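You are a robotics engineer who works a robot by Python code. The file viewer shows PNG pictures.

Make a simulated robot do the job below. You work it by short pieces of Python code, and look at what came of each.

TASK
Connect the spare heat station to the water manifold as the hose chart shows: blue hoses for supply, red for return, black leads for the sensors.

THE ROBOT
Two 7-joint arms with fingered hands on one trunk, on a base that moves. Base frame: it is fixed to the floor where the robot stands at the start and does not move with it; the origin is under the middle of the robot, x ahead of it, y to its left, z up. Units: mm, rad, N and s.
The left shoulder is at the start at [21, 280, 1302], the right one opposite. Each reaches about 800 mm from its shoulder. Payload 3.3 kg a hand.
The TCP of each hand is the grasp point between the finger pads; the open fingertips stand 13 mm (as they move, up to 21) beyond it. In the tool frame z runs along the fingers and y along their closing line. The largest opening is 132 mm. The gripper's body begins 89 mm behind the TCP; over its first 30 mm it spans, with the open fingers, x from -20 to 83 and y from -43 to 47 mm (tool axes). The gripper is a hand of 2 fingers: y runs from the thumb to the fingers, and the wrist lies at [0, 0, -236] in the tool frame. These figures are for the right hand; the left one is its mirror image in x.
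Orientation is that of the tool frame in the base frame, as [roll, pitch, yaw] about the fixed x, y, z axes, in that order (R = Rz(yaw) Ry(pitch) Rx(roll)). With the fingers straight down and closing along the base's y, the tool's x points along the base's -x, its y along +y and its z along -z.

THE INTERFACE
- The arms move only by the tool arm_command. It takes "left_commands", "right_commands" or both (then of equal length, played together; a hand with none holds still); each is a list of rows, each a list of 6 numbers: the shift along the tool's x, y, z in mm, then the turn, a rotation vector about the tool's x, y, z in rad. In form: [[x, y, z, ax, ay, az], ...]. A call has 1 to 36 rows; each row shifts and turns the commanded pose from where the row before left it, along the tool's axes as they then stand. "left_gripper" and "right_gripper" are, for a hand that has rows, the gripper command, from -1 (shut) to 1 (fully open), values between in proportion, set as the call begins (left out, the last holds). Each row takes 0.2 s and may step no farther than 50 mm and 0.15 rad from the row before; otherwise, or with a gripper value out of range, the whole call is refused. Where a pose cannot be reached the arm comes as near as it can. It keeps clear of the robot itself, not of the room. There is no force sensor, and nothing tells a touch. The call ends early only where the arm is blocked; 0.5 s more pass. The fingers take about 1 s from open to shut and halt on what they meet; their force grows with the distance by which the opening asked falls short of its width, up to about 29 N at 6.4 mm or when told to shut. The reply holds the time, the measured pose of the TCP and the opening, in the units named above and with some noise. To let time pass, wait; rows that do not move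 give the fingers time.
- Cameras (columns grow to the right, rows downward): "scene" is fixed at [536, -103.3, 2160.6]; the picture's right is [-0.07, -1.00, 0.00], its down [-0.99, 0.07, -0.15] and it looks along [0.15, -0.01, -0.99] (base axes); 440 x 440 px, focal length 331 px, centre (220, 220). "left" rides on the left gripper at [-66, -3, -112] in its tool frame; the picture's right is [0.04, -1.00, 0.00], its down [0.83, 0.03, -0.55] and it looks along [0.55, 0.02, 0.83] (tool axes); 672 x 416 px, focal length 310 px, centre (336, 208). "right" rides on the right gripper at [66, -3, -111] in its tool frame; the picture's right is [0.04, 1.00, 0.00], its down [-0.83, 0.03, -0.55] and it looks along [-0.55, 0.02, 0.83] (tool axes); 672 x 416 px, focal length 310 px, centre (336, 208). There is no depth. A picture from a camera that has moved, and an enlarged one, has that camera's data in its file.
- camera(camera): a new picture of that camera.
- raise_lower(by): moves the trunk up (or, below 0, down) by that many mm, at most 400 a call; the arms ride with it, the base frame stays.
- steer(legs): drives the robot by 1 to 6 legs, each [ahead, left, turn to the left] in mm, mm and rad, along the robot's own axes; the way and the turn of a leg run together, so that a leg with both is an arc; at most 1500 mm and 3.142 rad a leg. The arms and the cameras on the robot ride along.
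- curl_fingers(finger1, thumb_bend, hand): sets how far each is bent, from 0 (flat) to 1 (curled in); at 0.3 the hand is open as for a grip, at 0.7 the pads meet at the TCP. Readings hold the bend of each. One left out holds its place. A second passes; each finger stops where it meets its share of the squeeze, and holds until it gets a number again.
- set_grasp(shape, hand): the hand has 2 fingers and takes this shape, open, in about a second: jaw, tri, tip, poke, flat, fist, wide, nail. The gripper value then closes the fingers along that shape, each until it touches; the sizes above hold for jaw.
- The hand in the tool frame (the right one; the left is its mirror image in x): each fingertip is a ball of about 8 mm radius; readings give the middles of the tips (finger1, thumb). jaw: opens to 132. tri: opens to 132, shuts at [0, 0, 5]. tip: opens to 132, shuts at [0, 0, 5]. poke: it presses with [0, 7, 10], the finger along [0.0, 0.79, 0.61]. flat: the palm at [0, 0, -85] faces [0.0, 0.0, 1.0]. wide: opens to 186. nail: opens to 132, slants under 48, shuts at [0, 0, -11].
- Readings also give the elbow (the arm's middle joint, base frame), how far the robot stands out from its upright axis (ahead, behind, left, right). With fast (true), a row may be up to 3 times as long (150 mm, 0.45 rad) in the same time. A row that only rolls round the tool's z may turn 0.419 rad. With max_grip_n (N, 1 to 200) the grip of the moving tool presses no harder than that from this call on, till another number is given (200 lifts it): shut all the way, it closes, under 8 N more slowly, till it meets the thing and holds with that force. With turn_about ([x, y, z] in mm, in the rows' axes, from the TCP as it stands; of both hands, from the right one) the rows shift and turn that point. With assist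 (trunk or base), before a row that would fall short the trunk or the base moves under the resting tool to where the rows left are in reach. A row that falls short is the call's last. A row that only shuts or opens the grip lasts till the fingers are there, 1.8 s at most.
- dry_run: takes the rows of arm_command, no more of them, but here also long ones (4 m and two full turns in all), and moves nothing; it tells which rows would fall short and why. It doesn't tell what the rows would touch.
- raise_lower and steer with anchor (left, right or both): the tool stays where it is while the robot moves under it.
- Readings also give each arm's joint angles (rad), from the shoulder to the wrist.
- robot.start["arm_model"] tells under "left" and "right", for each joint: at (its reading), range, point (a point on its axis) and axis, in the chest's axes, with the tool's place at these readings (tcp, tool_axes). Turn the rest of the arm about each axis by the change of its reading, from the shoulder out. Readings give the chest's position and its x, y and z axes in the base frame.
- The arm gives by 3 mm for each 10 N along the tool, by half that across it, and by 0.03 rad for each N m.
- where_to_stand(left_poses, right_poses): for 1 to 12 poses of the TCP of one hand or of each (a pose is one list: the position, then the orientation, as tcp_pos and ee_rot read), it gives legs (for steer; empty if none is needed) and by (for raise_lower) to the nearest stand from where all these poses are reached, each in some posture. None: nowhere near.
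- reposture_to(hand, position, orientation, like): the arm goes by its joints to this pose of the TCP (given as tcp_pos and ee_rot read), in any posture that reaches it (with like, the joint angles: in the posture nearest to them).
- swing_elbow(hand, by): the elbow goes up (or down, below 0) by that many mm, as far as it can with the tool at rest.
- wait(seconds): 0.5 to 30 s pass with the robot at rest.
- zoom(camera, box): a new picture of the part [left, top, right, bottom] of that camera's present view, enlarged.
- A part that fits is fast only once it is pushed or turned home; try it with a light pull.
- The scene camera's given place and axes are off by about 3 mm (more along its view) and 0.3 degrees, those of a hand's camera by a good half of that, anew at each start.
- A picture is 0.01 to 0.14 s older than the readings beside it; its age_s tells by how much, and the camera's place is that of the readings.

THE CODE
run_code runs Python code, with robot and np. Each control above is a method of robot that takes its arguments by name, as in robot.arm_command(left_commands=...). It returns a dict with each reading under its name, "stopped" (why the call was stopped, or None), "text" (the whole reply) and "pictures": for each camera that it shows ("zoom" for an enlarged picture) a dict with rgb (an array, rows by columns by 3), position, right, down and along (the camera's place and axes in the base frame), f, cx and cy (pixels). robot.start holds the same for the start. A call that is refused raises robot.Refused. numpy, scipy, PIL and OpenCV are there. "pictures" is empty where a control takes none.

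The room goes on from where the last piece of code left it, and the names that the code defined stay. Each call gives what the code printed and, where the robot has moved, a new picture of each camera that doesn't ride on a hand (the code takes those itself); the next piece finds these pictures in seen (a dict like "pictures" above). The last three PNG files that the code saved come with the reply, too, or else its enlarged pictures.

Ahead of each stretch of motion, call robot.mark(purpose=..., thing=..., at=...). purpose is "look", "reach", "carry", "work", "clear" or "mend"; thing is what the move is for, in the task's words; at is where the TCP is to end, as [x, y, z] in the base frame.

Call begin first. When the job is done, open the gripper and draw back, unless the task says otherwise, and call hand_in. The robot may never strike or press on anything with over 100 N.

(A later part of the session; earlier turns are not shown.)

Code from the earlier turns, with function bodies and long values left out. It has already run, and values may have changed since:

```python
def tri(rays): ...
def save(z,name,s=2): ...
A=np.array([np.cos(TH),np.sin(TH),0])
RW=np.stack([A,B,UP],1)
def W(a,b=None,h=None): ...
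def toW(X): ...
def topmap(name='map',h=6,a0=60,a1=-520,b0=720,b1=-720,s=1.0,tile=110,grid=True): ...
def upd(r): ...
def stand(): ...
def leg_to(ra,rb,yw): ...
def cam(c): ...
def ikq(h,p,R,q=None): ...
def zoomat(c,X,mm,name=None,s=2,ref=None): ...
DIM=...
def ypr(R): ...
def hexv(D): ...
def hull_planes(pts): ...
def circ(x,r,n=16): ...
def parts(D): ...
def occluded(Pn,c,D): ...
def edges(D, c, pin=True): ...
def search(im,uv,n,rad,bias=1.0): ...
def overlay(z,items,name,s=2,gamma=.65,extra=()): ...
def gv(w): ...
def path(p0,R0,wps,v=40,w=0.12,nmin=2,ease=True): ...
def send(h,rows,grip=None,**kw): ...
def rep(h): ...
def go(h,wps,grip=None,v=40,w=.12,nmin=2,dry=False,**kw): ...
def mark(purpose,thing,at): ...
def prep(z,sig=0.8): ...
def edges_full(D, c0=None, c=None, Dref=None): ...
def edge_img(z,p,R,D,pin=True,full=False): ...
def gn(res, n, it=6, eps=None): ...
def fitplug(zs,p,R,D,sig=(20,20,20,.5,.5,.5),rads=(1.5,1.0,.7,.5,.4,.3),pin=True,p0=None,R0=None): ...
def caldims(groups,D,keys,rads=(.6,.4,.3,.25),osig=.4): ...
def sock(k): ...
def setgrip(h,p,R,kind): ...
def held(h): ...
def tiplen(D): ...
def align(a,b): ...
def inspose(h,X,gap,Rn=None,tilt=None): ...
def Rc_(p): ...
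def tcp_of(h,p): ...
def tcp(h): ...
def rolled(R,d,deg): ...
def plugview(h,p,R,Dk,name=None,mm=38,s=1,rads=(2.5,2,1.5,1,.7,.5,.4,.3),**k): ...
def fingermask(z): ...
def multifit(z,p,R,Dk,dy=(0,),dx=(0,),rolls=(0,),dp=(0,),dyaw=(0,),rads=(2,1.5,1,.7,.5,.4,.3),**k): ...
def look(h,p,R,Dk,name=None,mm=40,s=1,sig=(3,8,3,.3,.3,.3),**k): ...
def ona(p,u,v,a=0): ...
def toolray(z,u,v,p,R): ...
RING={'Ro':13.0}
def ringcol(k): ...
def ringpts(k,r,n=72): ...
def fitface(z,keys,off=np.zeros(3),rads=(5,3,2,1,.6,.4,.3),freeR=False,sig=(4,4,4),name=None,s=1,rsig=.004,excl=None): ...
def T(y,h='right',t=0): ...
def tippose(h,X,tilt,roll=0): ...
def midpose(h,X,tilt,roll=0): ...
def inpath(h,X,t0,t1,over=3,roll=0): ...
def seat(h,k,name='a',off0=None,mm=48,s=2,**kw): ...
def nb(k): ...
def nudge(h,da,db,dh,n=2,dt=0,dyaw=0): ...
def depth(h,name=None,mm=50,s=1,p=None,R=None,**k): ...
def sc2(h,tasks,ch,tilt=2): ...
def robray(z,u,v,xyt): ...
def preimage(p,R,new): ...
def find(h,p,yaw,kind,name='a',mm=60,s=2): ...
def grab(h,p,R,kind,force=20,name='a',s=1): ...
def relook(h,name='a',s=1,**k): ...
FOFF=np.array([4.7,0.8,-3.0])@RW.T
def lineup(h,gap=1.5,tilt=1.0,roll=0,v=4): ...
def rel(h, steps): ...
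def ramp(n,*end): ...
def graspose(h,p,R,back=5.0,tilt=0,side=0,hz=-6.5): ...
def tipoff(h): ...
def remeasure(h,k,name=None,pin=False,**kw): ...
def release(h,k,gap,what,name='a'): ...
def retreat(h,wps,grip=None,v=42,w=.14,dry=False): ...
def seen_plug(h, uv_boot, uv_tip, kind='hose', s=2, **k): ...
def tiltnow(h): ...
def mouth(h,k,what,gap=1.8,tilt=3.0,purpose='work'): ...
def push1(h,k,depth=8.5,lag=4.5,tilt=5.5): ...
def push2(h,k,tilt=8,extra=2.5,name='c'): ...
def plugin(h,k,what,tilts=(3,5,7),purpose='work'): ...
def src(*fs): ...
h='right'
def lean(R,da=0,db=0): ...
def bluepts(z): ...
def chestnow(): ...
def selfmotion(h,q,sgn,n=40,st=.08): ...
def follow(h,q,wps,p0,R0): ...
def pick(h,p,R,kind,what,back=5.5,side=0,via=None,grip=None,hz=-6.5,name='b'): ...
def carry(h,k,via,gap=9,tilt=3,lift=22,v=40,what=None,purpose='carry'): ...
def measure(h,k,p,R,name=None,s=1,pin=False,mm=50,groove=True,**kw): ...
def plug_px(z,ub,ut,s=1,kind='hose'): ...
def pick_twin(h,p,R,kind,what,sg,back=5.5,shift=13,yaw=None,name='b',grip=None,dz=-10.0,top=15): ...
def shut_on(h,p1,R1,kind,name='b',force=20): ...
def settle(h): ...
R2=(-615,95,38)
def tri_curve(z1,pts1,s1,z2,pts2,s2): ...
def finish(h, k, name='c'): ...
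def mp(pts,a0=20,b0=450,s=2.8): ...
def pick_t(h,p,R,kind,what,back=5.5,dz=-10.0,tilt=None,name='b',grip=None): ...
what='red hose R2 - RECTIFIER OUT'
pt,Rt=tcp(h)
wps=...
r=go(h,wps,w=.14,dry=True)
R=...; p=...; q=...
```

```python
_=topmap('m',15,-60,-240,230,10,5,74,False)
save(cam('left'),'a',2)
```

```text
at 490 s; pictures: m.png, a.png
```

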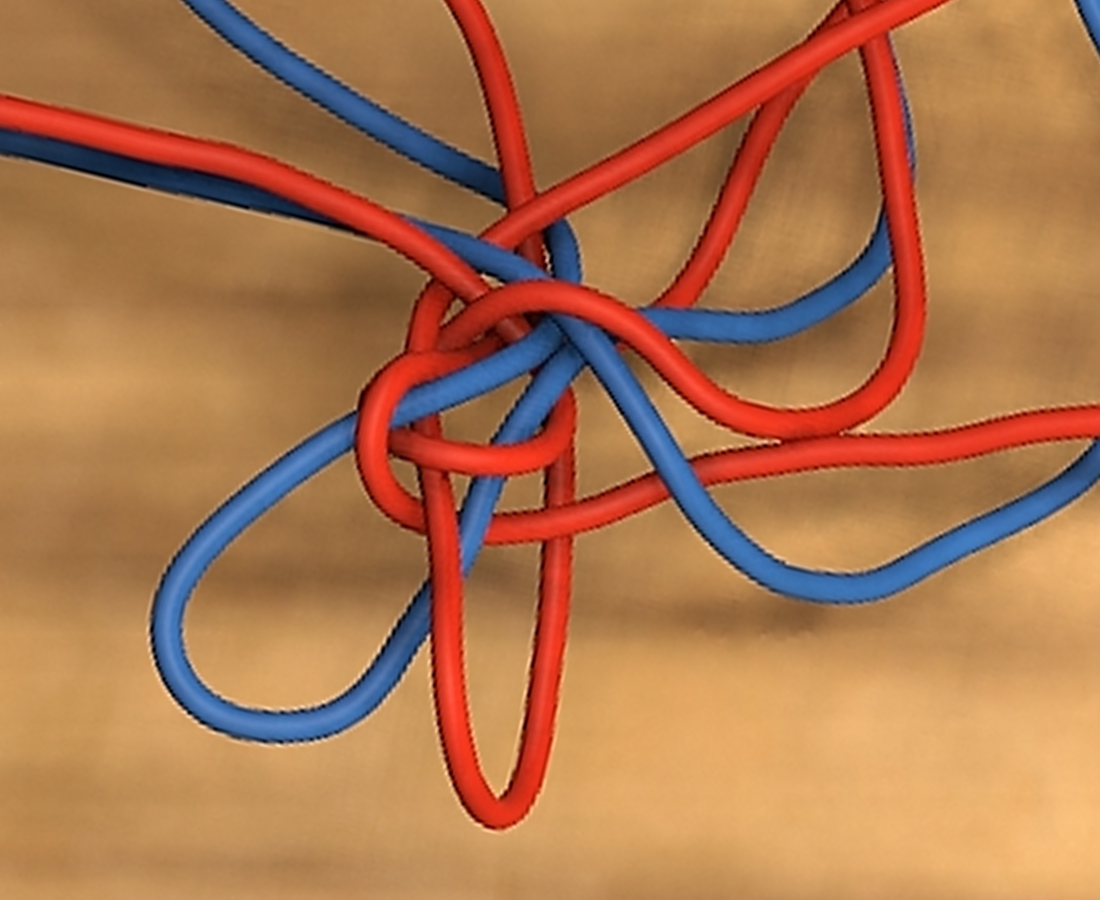

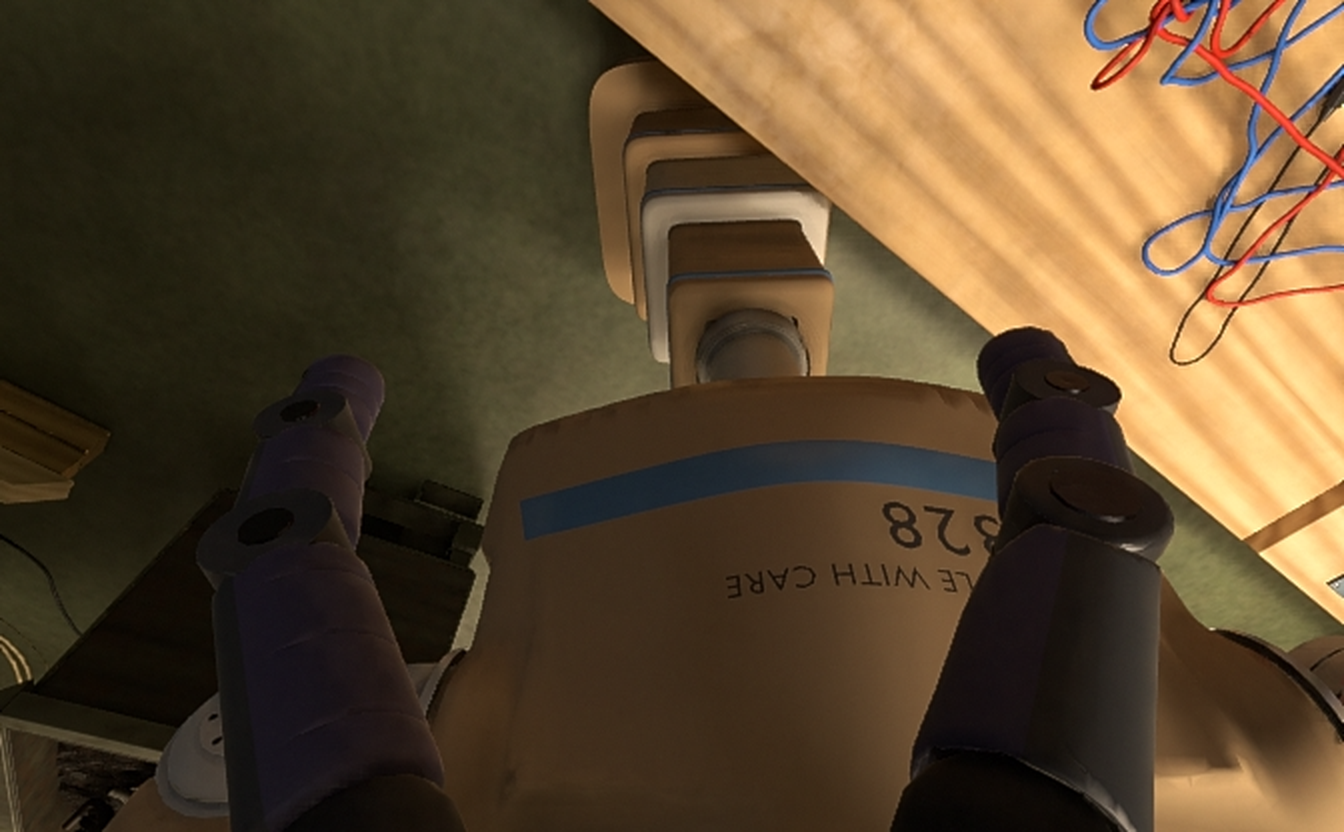

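```python
upd(robot.steer(legs=[leg_to(-615,138,38)]));print(stand());rep(h)
save(cam(h),'a',2);_=topmap('m',0,60,-300,480,-300,1.5);_=topmap('n',15,-40,-220,210,-10,5,74,False)
```

```text
(np.float64(-613.9275323022996), np.float64(138.20707319529254), np.float64(38.128454790989146))
right tcpW [-133.3  -175.39  122.54] w 8.6 q [ 0.91  1.74 -1.46  2.01 -1.01 -0.15  0.88] t 491.8
at 492 s; pictures: scene, a.png, m.png, n.png
```

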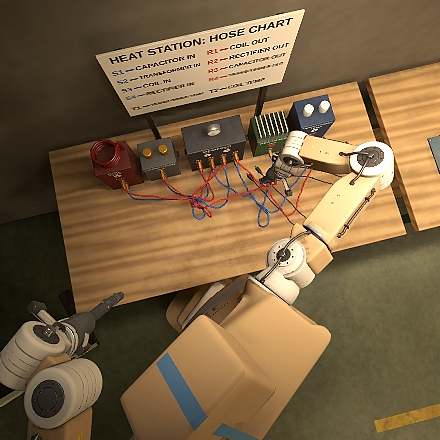

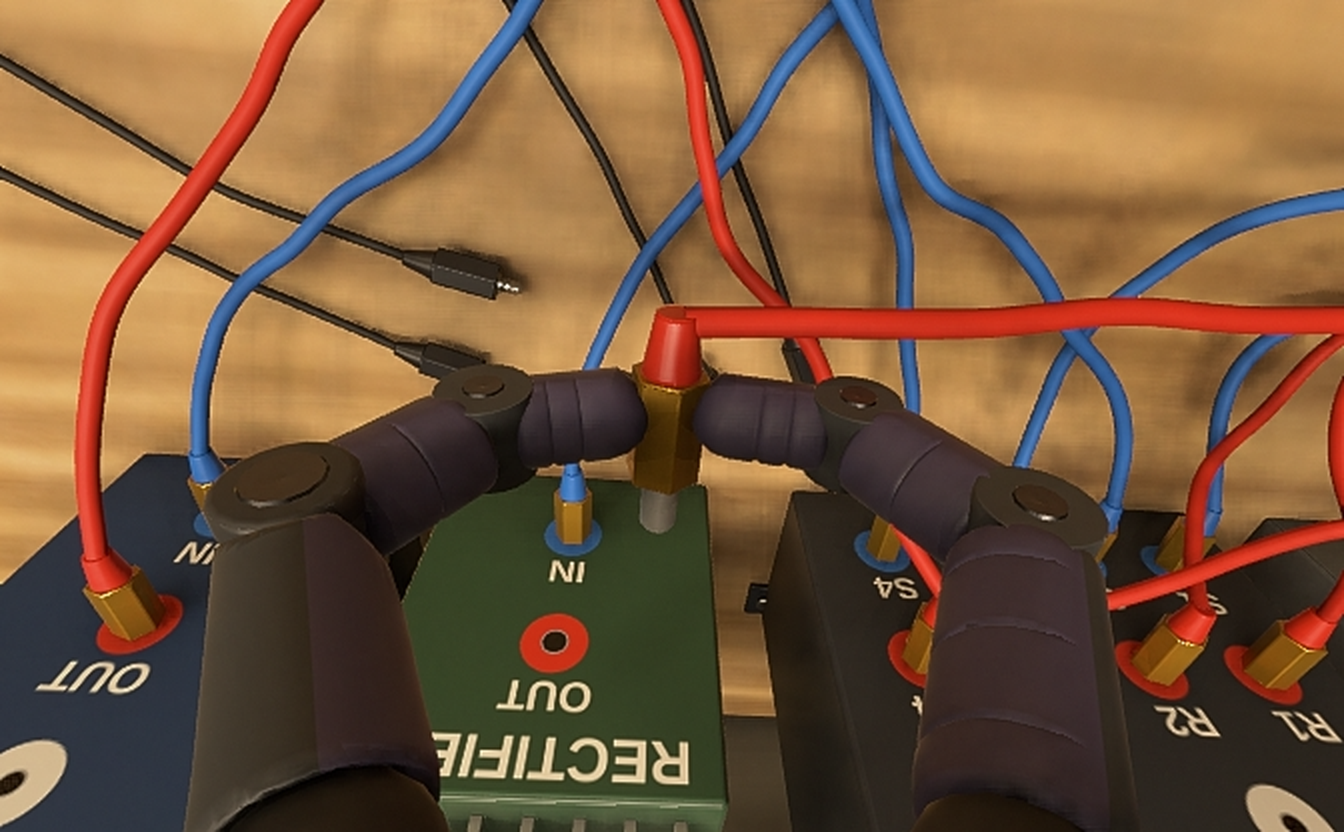

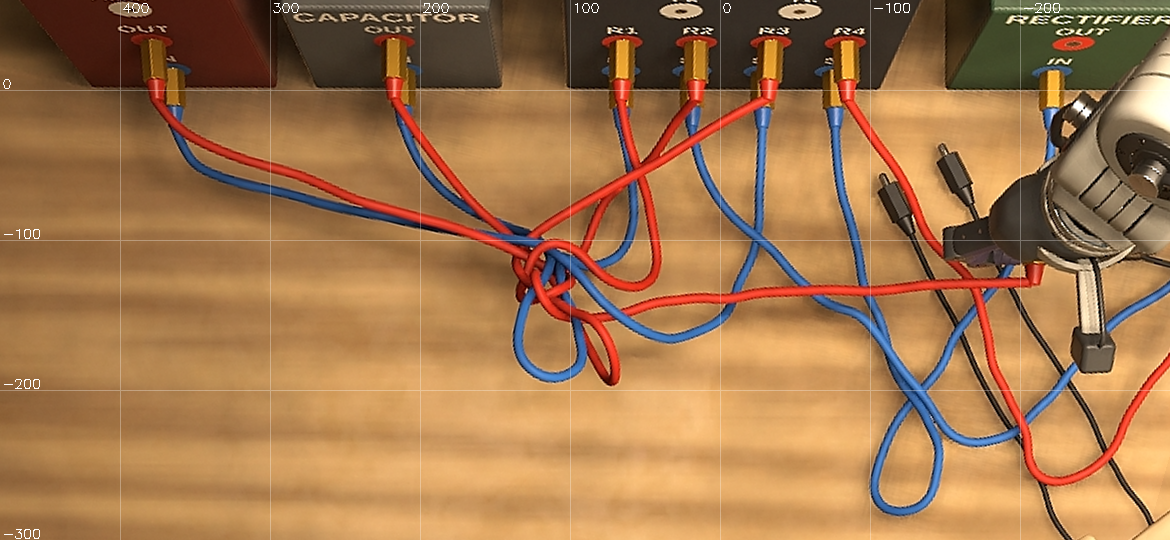

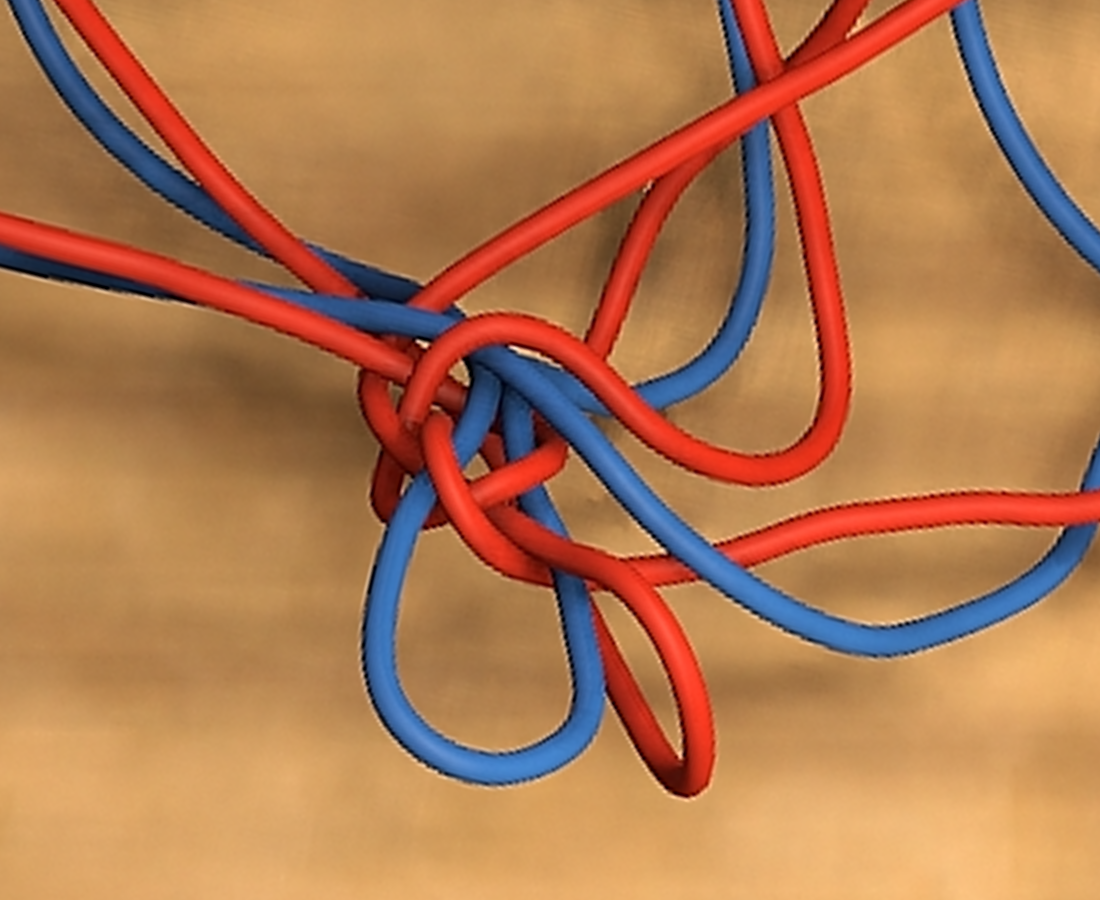

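```python
p,R,q=relook(h,'a',s=2,rolls=(0,-15,15),dyaw=(-10,-5,0),dp=(0,),dx=(-1,1))
print(tcp(h)[1].T@R[:,0])
```

```text
plug [-128.78 -176.31  131.44] [-0.82  4.42 17.55] q 0.62 in tool [-4.79 -1.03 -8.74]
fingers [[0.8, 11.2, -11.7], [0.2, -13.3, -12.0]]
[-1.   -0.05 -0.04]
at 492 s; pictures: a.png
```

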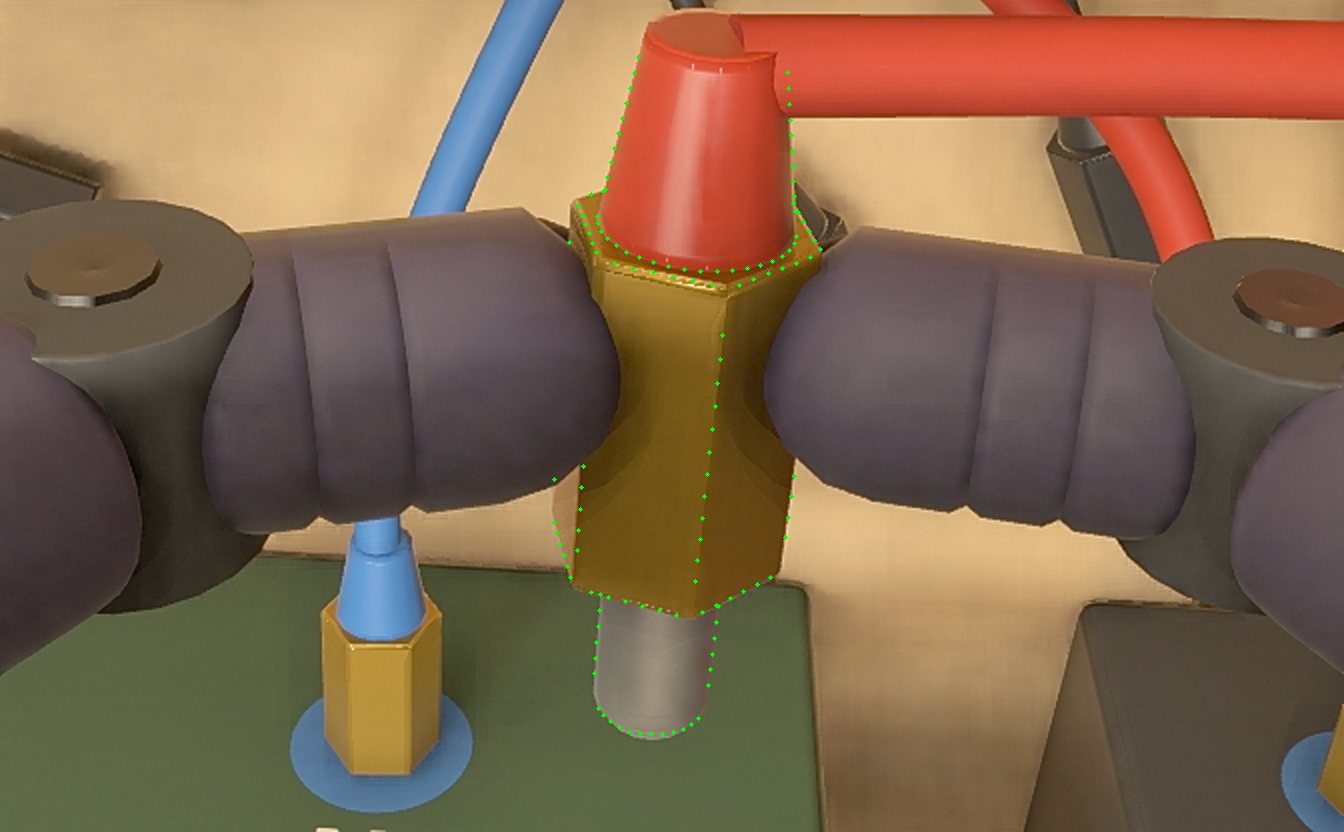

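```python
o=carry(h,'recOUT',[],tilt=.5,lift=0,what=what,v=30)
save(cam(h),'b',2);_=topmap('m',0,60,-300,480,-300,1.5)
```

```text
7 every row is in reach
right fingertips at the last pose, as now bent (base frame): [[942.0, -322.0, 980.0], [946.0, -345.0, 980.0]]
rows 7 err [-1.16 -0.13  1.36] [-0.13  0.1  -0.39]
right tcpW [ -35.89 -208.3    85.35] w 8.7 q [ 0.91  1.47 -1.41  1.33 -1.06  0.04  0.55] t 493.7
plug [ -30.5  -209.41   93.29] [-3.87  3.31 15.65] q 0.59 in tool [-5.45 -1.08 -7.9 ]
fingers [[0.8, 11.2, -11.7], [0.2, -13.3, -12.0]]
face recOUT off [ 3.53  0.37 -1.96] rot [ 0.   -0.05 -0.09] Ro 12.6 n 64 inl 1.0
plug [ -31.25 -209.37   94.21] [-3.89  2.42 16.43] q 0.57 in tool [-4.71 -1.06 -8.83]
>> tip-hole [-8.92 -1.48  1.91] ypr [-3.89  2.42 16.43] hexfront [-22.53  -0.56   1.33] gap(on axis) 21.44 x in tool -4.95
at 494 s; pictures: scene, a.png, b.png, m.png
```

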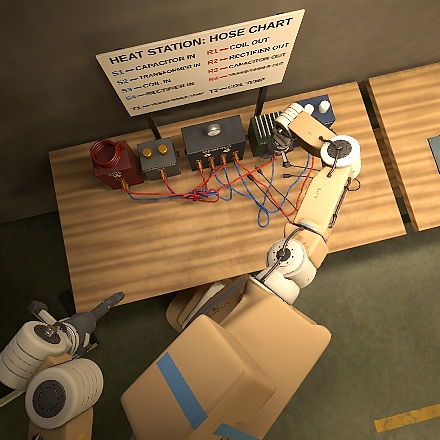

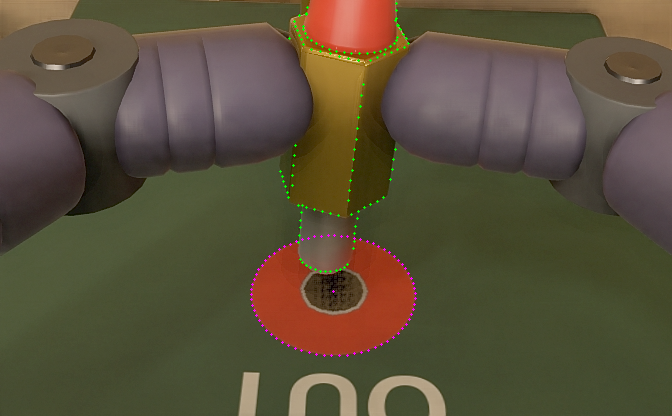

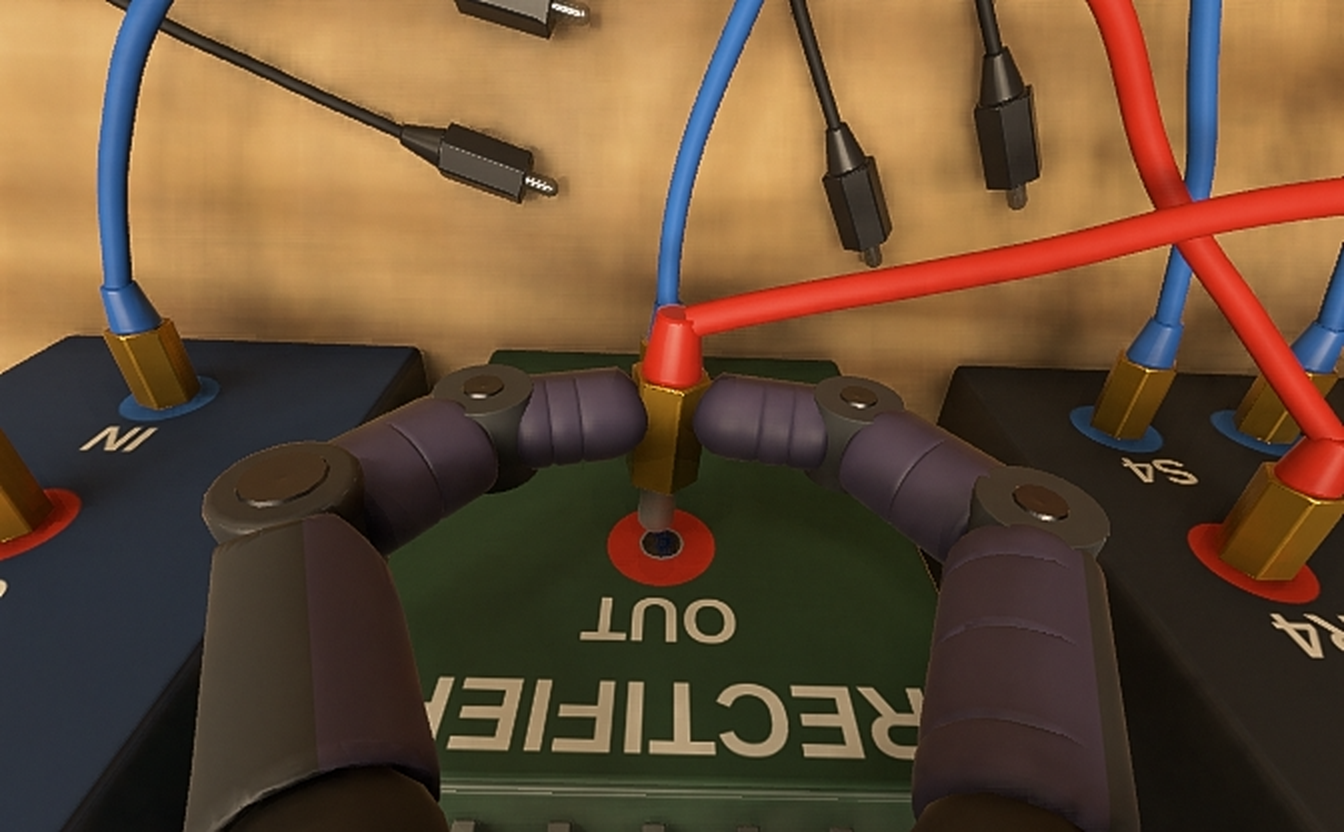

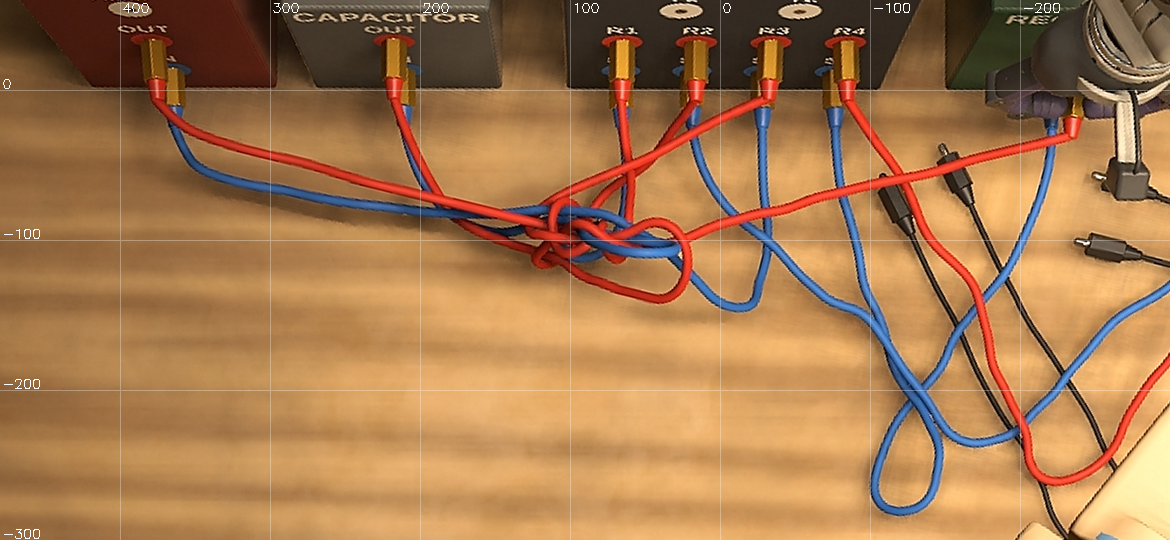

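```python
ok=plugin(h,'recOUT',what,tilts=(0,1,2));print(ok)
```

```text
face recOUT off [ 2.99  0.29 -3.22] rot [ 0.   -0.07 -0.05] Ro 12.6 n 64 inl 1.0
plug [ -24.53 -209.82   91.96] [ 0.1   2.06 16.83] q 0.57 in tool [-4.51 -1.09 -9.2 ]
>> tip-hole [-1.65 -0.05  0.84] ypr [ 0.1   2.06 16.83] hexfront [-15.3   -0.07   0.35] gap(on axis) 15.01 x in tool -4.69
tilt 0.1
face recOUT off [ 3.45 -1.28 -2.53] rot [ 0.02  0.04 -0.04] Ro 12.6 n 72 inl 0.97
plug [ -13.7  -211.63   91.5 ] [ 1.01  1.71 15.73] q 0.64 in tool [-4.26 -0.82 -8.79]
>> tip-hole [ 8.63  0.1  -0.34] ypr [ 1.01  1.71 15.73] hexfront [-5.01 -0.14 -0.75] gap(on axis) 5.63 x in tool -4.36
lag 4.4 tilt 0.7
face recOUT off [ 4.61  0.14 -3.91] rot [-0.02 -0.06 -0.01] Ro 12.6 n 69 inl 1.0
plug [  -7.33 -210.18   90.91] [ 0.94  0.03 14.27] q 0.64 in tool [-2.98 -0.76 -8.52]
>> tip-hole [13.93  0.12 -0.41] ypr [ 0.94  0.03 14.27] hexfront [ 0.28 -0.1  -0.42] gap(on axis) 0.07 x in tool -3.15
lag 7.2 tilt 1.6
right tcpW [ -10.12 -209.65   82.31] w 7.5 q [ 0.95  1.39 -1.4   1.16 -1.09  0.06  0.39] t 496.9
True
at 497 s; pictures: scene, a.png, b.png, c.png
```

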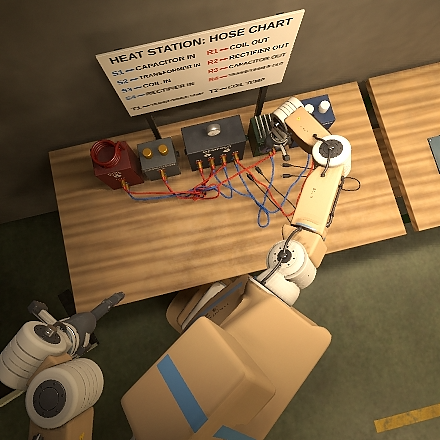

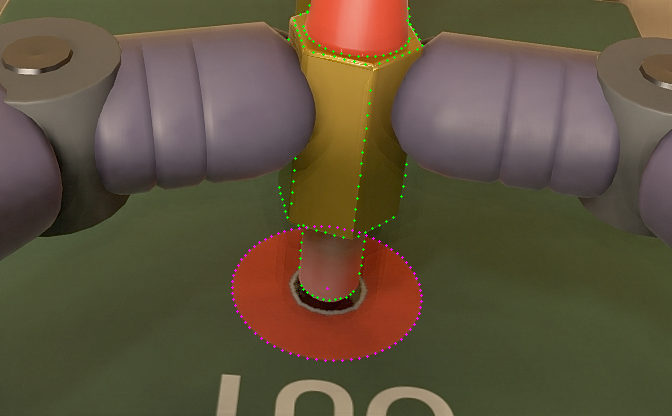

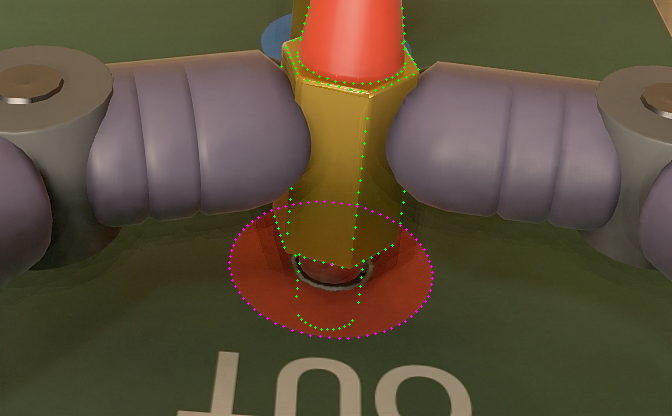

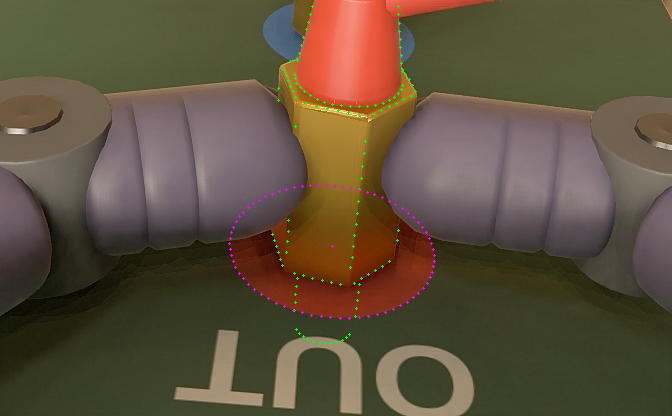

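```python
release(h,'recOUT',24,what)
save(cam(h),'b',2);_=topmap('m',0,60,-400,480,-560,1.2)
```

```text
face recOUT off [ 3.97 -1.   -4.19] rot [ 0.04 -0.09 -0.04] Ro 12.6 n 78 inl 0.97
plug [  -8.22 -210.09   90.49] [-2.53  0.35 12.86] q 0.66 in tool [-3.35  1.28 -8.33]
>> tip-hole [13.49 -0.22 -0.16] ypr [-2.53  0.35 12.86] hexfront [-0.15  0.38 -0.24] gap(on axis) 0.35 x in tool -3.35
right tcpW [ -11.18 -211.59   82.06] w 25.9 q [ 0.93  1.41 -1.4   1.21 -1.07  0.05  0.41] t 498.9
at 499 s; pictures: scene, a.png, b.png, m.png
```

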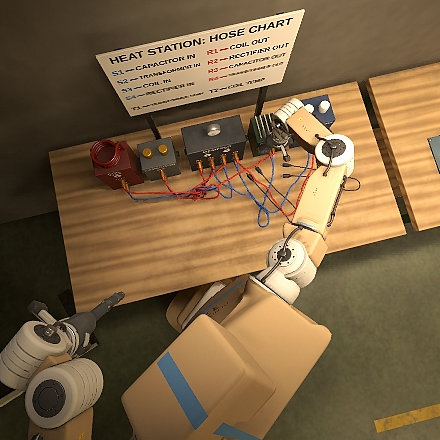

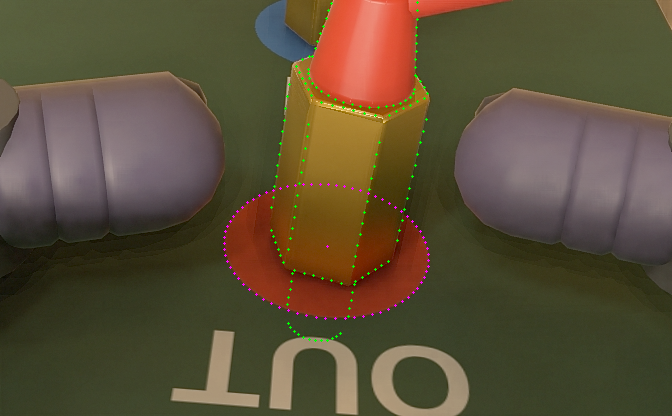

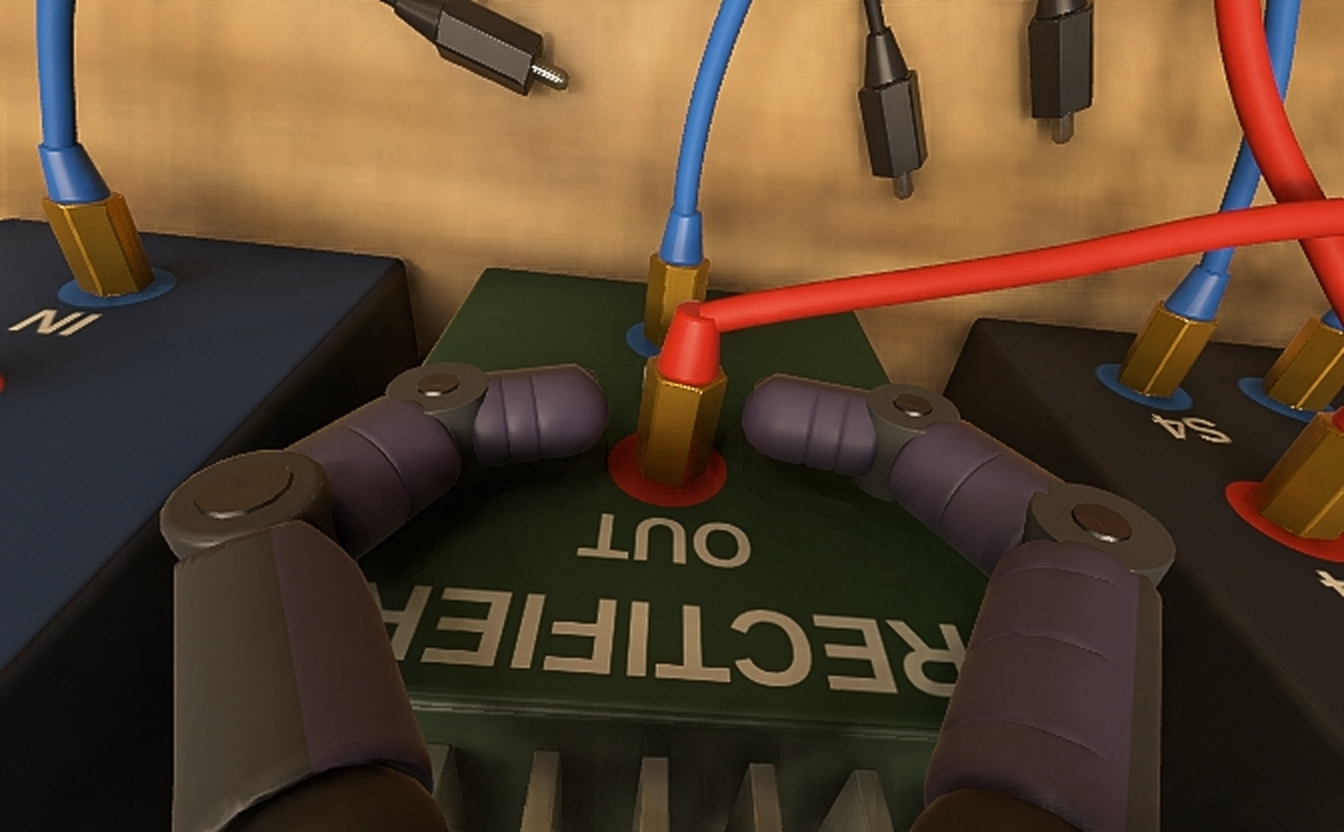

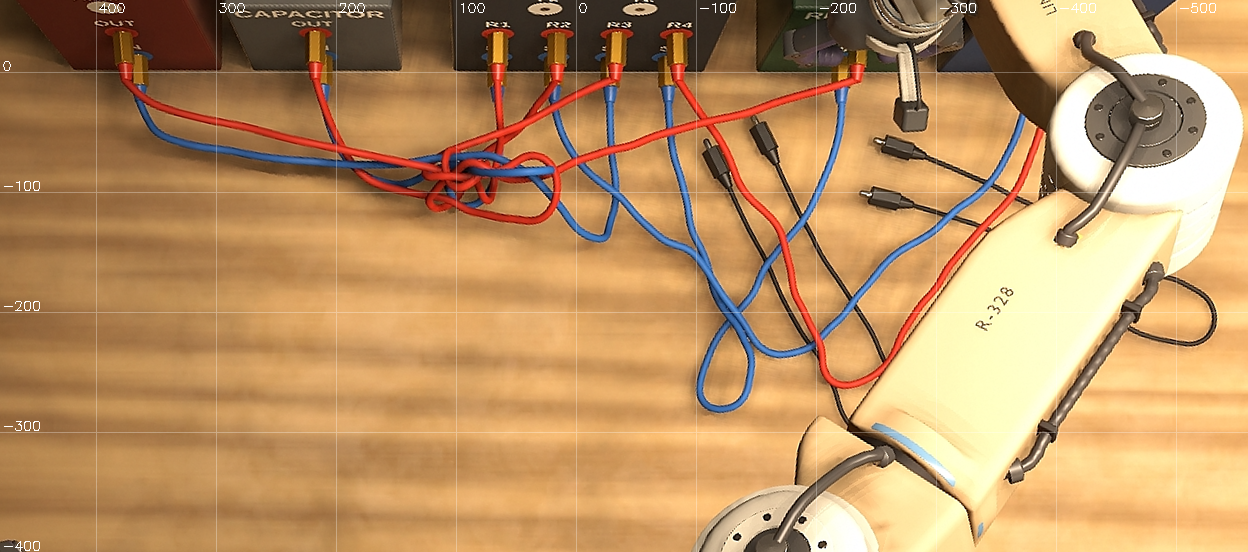

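```python
DIM['lead']['bv']=.4
z=cam(h)
pk1,Rk1=plug_px(z,(877,28),(904,197),2,'lead')
p,R,q=find(h,pk1,ypr(Rk1)[0],'lead',name='a',mm=60)
zk1=zoomat(h,p,60);zk1['mask']=fingermask(zk1);CAL={'k1r':([zk1],p,R)}
pt,Rt=tcp(h)
for b_,t_ in((-360.5,0),(-360.5,3)):
    go(h,[(pt+RW@[-40,0,40],Rt),(W(-60,b_,145),T(0,h,t_)),(W(-3,b_,139),T(0,h,t_+2))],dry=True)
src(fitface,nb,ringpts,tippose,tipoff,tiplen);print(RING)
```

```text
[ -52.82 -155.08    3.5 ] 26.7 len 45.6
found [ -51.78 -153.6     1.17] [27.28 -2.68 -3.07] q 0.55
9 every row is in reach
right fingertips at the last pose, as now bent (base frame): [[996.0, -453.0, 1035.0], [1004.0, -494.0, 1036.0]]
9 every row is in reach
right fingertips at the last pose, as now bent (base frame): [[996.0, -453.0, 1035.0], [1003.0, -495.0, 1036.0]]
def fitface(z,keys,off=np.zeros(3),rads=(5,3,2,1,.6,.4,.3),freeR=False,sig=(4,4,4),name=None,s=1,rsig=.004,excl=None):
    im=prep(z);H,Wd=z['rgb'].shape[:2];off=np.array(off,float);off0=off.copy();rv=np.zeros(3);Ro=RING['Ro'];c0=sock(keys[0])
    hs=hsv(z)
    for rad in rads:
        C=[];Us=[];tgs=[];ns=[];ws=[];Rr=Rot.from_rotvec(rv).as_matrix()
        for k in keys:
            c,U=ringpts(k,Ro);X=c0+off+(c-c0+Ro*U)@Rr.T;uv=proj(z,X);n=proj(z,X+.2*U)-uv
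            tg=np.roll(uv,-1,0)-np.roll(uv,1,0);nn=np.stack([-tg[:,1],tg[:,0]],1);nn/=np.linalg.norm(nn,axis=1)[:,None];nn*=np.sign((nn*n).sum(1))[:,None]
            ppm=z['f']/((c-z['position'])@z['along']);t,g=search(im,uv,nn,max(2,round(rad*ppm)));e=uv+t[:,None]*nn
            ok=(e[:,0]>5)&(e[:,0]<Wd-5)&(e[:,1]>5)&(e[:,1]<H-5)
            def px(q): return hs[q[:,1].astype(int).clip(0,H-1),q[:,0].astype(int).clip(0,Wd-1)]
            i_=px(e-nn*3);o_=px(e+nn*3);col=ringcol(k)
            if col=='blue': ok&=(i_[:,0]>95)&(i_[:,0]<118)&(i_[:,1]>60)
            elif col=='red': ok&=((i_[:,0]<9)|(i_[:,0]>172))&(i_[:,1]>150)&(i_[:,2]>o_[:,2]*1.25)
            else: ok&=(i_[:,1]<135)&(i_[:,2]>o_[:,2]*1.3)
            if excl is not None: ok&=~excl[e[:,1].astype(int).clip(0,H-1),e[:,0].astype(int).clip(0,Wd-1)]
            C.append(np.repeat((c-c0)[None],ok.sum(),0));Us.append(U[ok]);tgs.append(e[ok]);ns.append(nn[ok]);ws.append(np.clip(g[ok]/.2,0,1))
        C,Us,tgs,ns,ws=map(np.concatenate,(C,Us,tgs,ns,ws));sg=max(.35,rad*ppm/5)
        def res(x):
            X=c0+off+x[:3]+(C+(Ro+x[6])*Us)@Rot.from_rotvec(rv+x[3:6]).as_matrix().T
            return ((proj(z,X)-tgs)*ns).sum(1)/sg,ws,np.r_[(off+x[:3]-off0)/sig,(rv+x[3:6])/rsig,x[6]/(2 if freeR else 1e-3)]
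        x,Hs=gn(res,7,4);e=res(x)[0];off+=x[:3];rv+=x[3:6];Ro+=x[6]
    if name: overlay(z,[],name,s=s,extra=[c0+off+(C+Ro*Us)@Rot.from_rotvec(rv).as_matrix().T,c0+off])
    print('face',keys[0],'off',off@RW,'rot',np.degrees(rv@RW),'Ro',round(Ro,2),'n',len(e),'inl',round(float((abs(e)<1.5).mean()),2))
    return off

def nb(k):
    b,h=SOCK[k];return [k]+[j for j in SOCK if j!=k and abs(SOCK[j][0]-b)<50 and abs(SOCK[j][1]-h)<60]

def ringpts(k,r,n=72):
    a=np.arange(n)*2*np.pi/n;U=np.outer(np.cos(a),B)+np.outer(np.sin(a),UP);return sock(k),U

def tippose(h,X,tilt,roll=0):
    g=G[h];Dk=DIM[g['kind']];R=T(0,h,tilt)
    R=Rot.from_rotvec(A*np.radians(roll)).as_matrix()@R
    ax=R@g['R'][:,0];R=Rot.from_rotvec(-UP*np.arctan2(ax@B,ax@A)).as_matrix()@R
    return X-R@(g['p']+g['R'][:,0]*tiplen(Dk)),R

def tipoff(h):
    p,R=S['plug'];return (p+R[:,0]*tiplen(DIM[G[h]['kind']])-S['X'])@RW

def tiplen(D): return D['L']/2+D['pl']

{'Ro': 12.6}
at 499 s; pictures: scene, a.png
```

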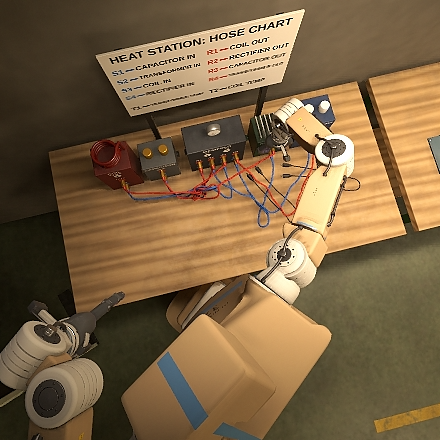

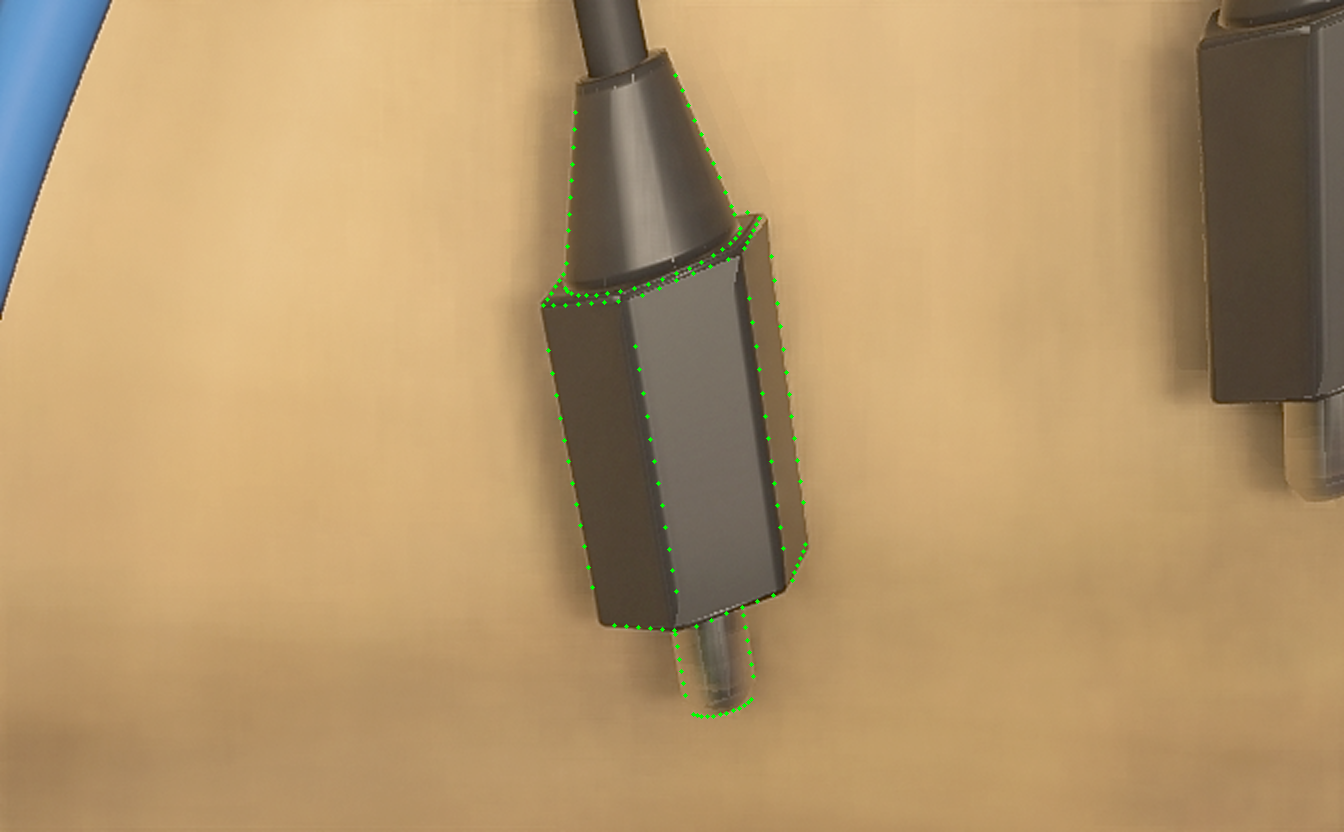

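```python
wps=[(W(-68,-228,112),T(22,h),30),(W(-100,-252,75),T(60,h),30),(W(-108,-261,42),T(75,h),20)]
r=retreat(h,wps,dry=True)
what='black lead T1 - TRANSFORMER TEMP'
if 'every row' in r['text']:
    mark('reach',what,W(-108,-261,-7))
    retreat(h,wps);save(cam(h),'a',2);_=topmap('m',0,60,-400,480,-560,1.2)
```

```text
13 every row is in reach
right fingertips at the last pose, as now bent (base frame): [[859.0, -392.0, 938.0], [901.0, -395.0, 939.0]]
rows 13 err [0.16 2.65 1.17] [-0.02 -0.    0.17]
right tcpW [-107.84 -258.35   43.17] w 26.2 q [ 0.67  1.61 -1.57  1.53 -0.66  0.06 -0.69] t 501.9
at 502 s; pictures: scene, a.png, m.png
```

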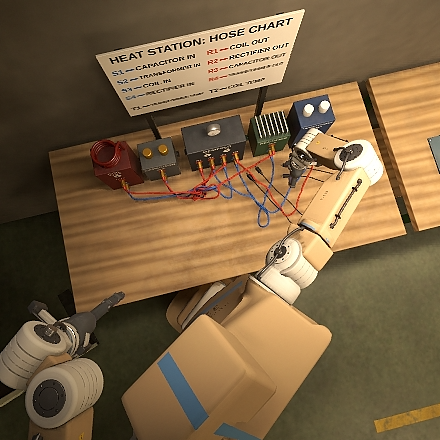

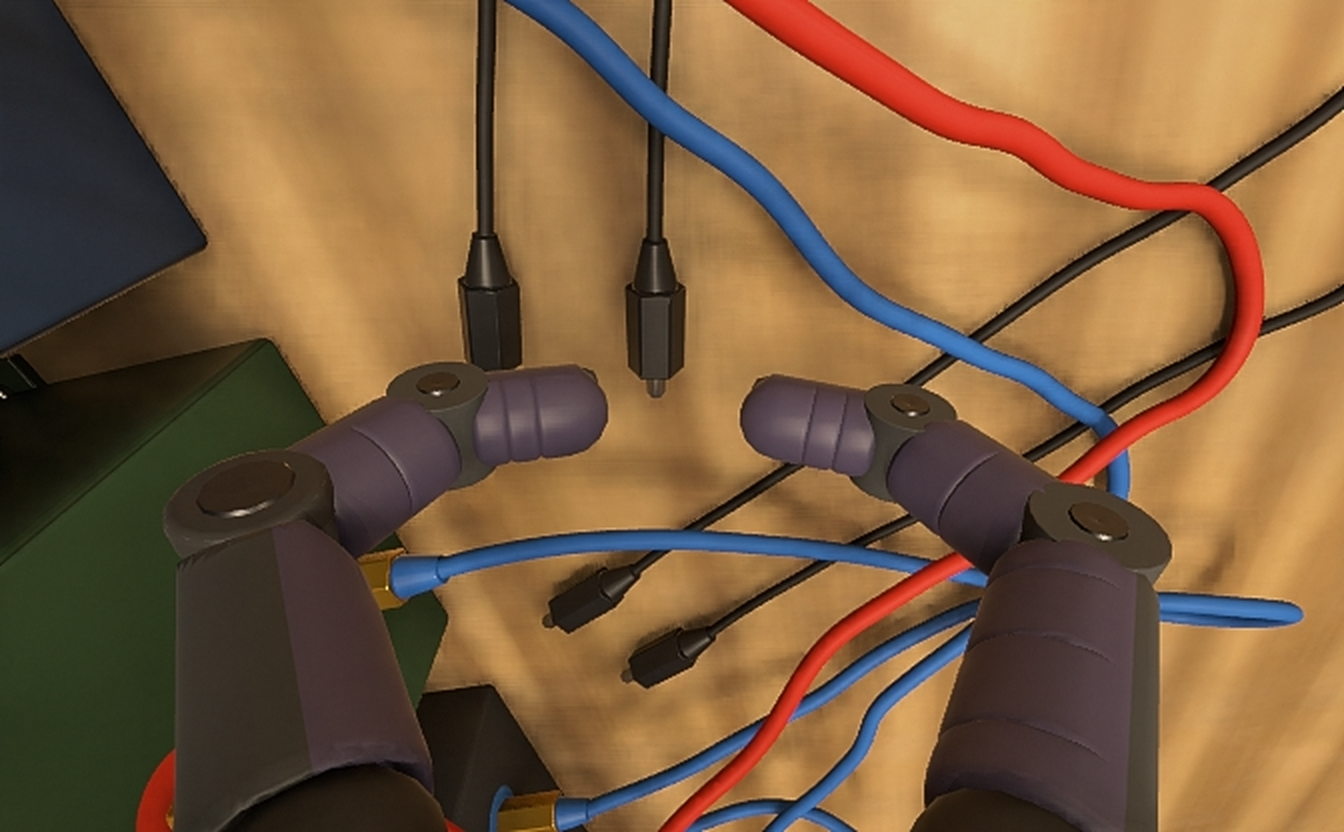

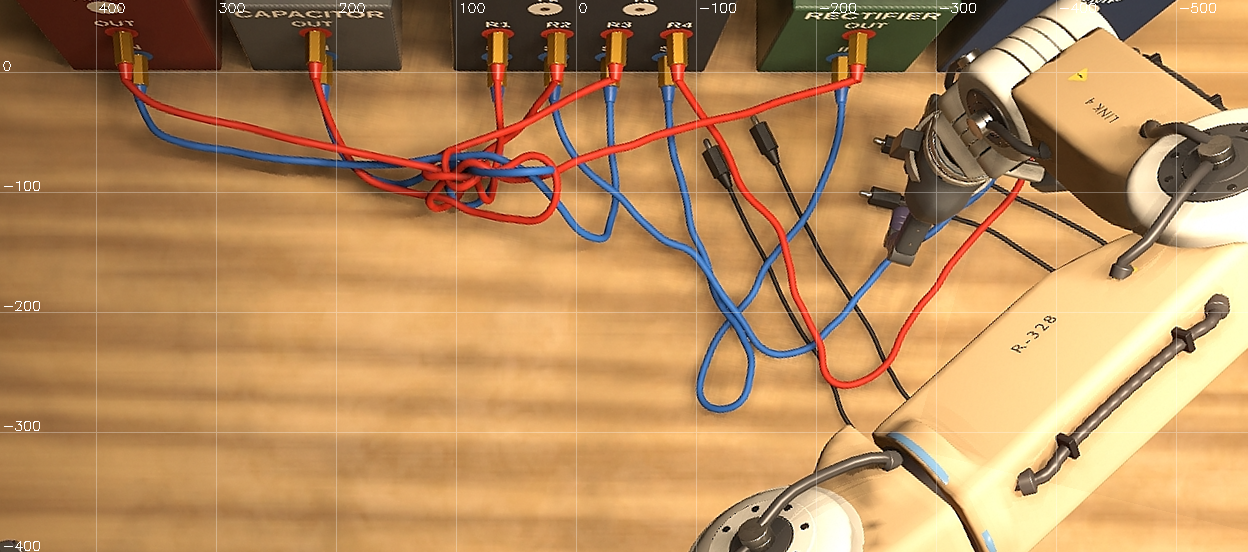

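```python
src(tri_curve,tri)
p2,R2_,q2=seen_plug(h,(483,235),(497,395),'lead',name=None)
p,R,q=seen_plug(h,(656,240),(655,396),'lead')
za=zoomat(h,p,60);za['mask']=fingermask(za)
zc=cam(h);ZK={'k2hover':zc}
zb=zoomat(h,CAL['k1r'][1],60);zb['mask']=fingermask(zb)
Dn,st,off=caldims([([za],p,R),([CAL['k1r'][0][0],zb],CAL['k1r'][1],CAL['k1r'][2])],DIM['lead'],['pr','pl','b1','b2','L'])
```

```text
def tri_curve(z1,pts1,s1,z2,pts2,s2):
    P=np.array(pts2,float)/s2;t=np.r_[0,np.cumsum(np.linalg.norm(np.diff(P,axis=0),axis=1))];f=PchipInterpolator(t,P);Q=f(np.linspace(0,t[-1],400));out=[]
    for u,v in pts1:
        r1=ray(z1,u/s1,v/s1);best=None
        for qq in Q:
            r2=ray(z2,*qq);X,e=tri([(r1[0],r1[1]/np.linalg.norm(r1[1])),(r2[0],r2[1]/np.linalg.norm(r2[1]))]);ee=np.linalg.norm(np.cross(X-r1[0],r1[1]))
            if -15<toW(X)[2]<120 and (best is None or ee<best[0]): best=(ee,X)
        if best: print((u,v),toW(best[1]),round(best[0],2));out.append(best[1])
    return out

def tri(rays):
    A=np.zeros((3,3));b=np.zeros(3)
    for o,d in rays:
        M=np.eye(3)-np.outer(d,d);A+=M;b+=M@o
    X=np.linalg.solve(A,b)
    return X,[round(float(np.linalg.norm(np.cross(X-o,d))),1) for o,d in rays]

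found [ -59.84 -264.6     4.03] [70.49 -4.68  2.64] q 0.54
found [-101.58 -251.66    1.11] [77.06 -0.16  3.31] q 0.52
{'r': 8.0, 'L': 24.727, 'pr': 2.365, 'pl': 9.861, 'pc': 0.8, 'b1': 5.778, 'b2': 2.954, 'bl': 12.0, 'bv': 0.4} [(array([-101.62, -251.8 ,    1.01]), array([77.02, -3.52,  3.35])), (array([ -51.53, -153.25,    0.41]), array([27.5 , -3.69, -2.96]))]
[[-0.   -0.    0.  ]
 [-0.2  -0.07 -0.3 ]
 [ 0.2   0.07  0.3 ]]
at 502 s; pictures: a.png
```

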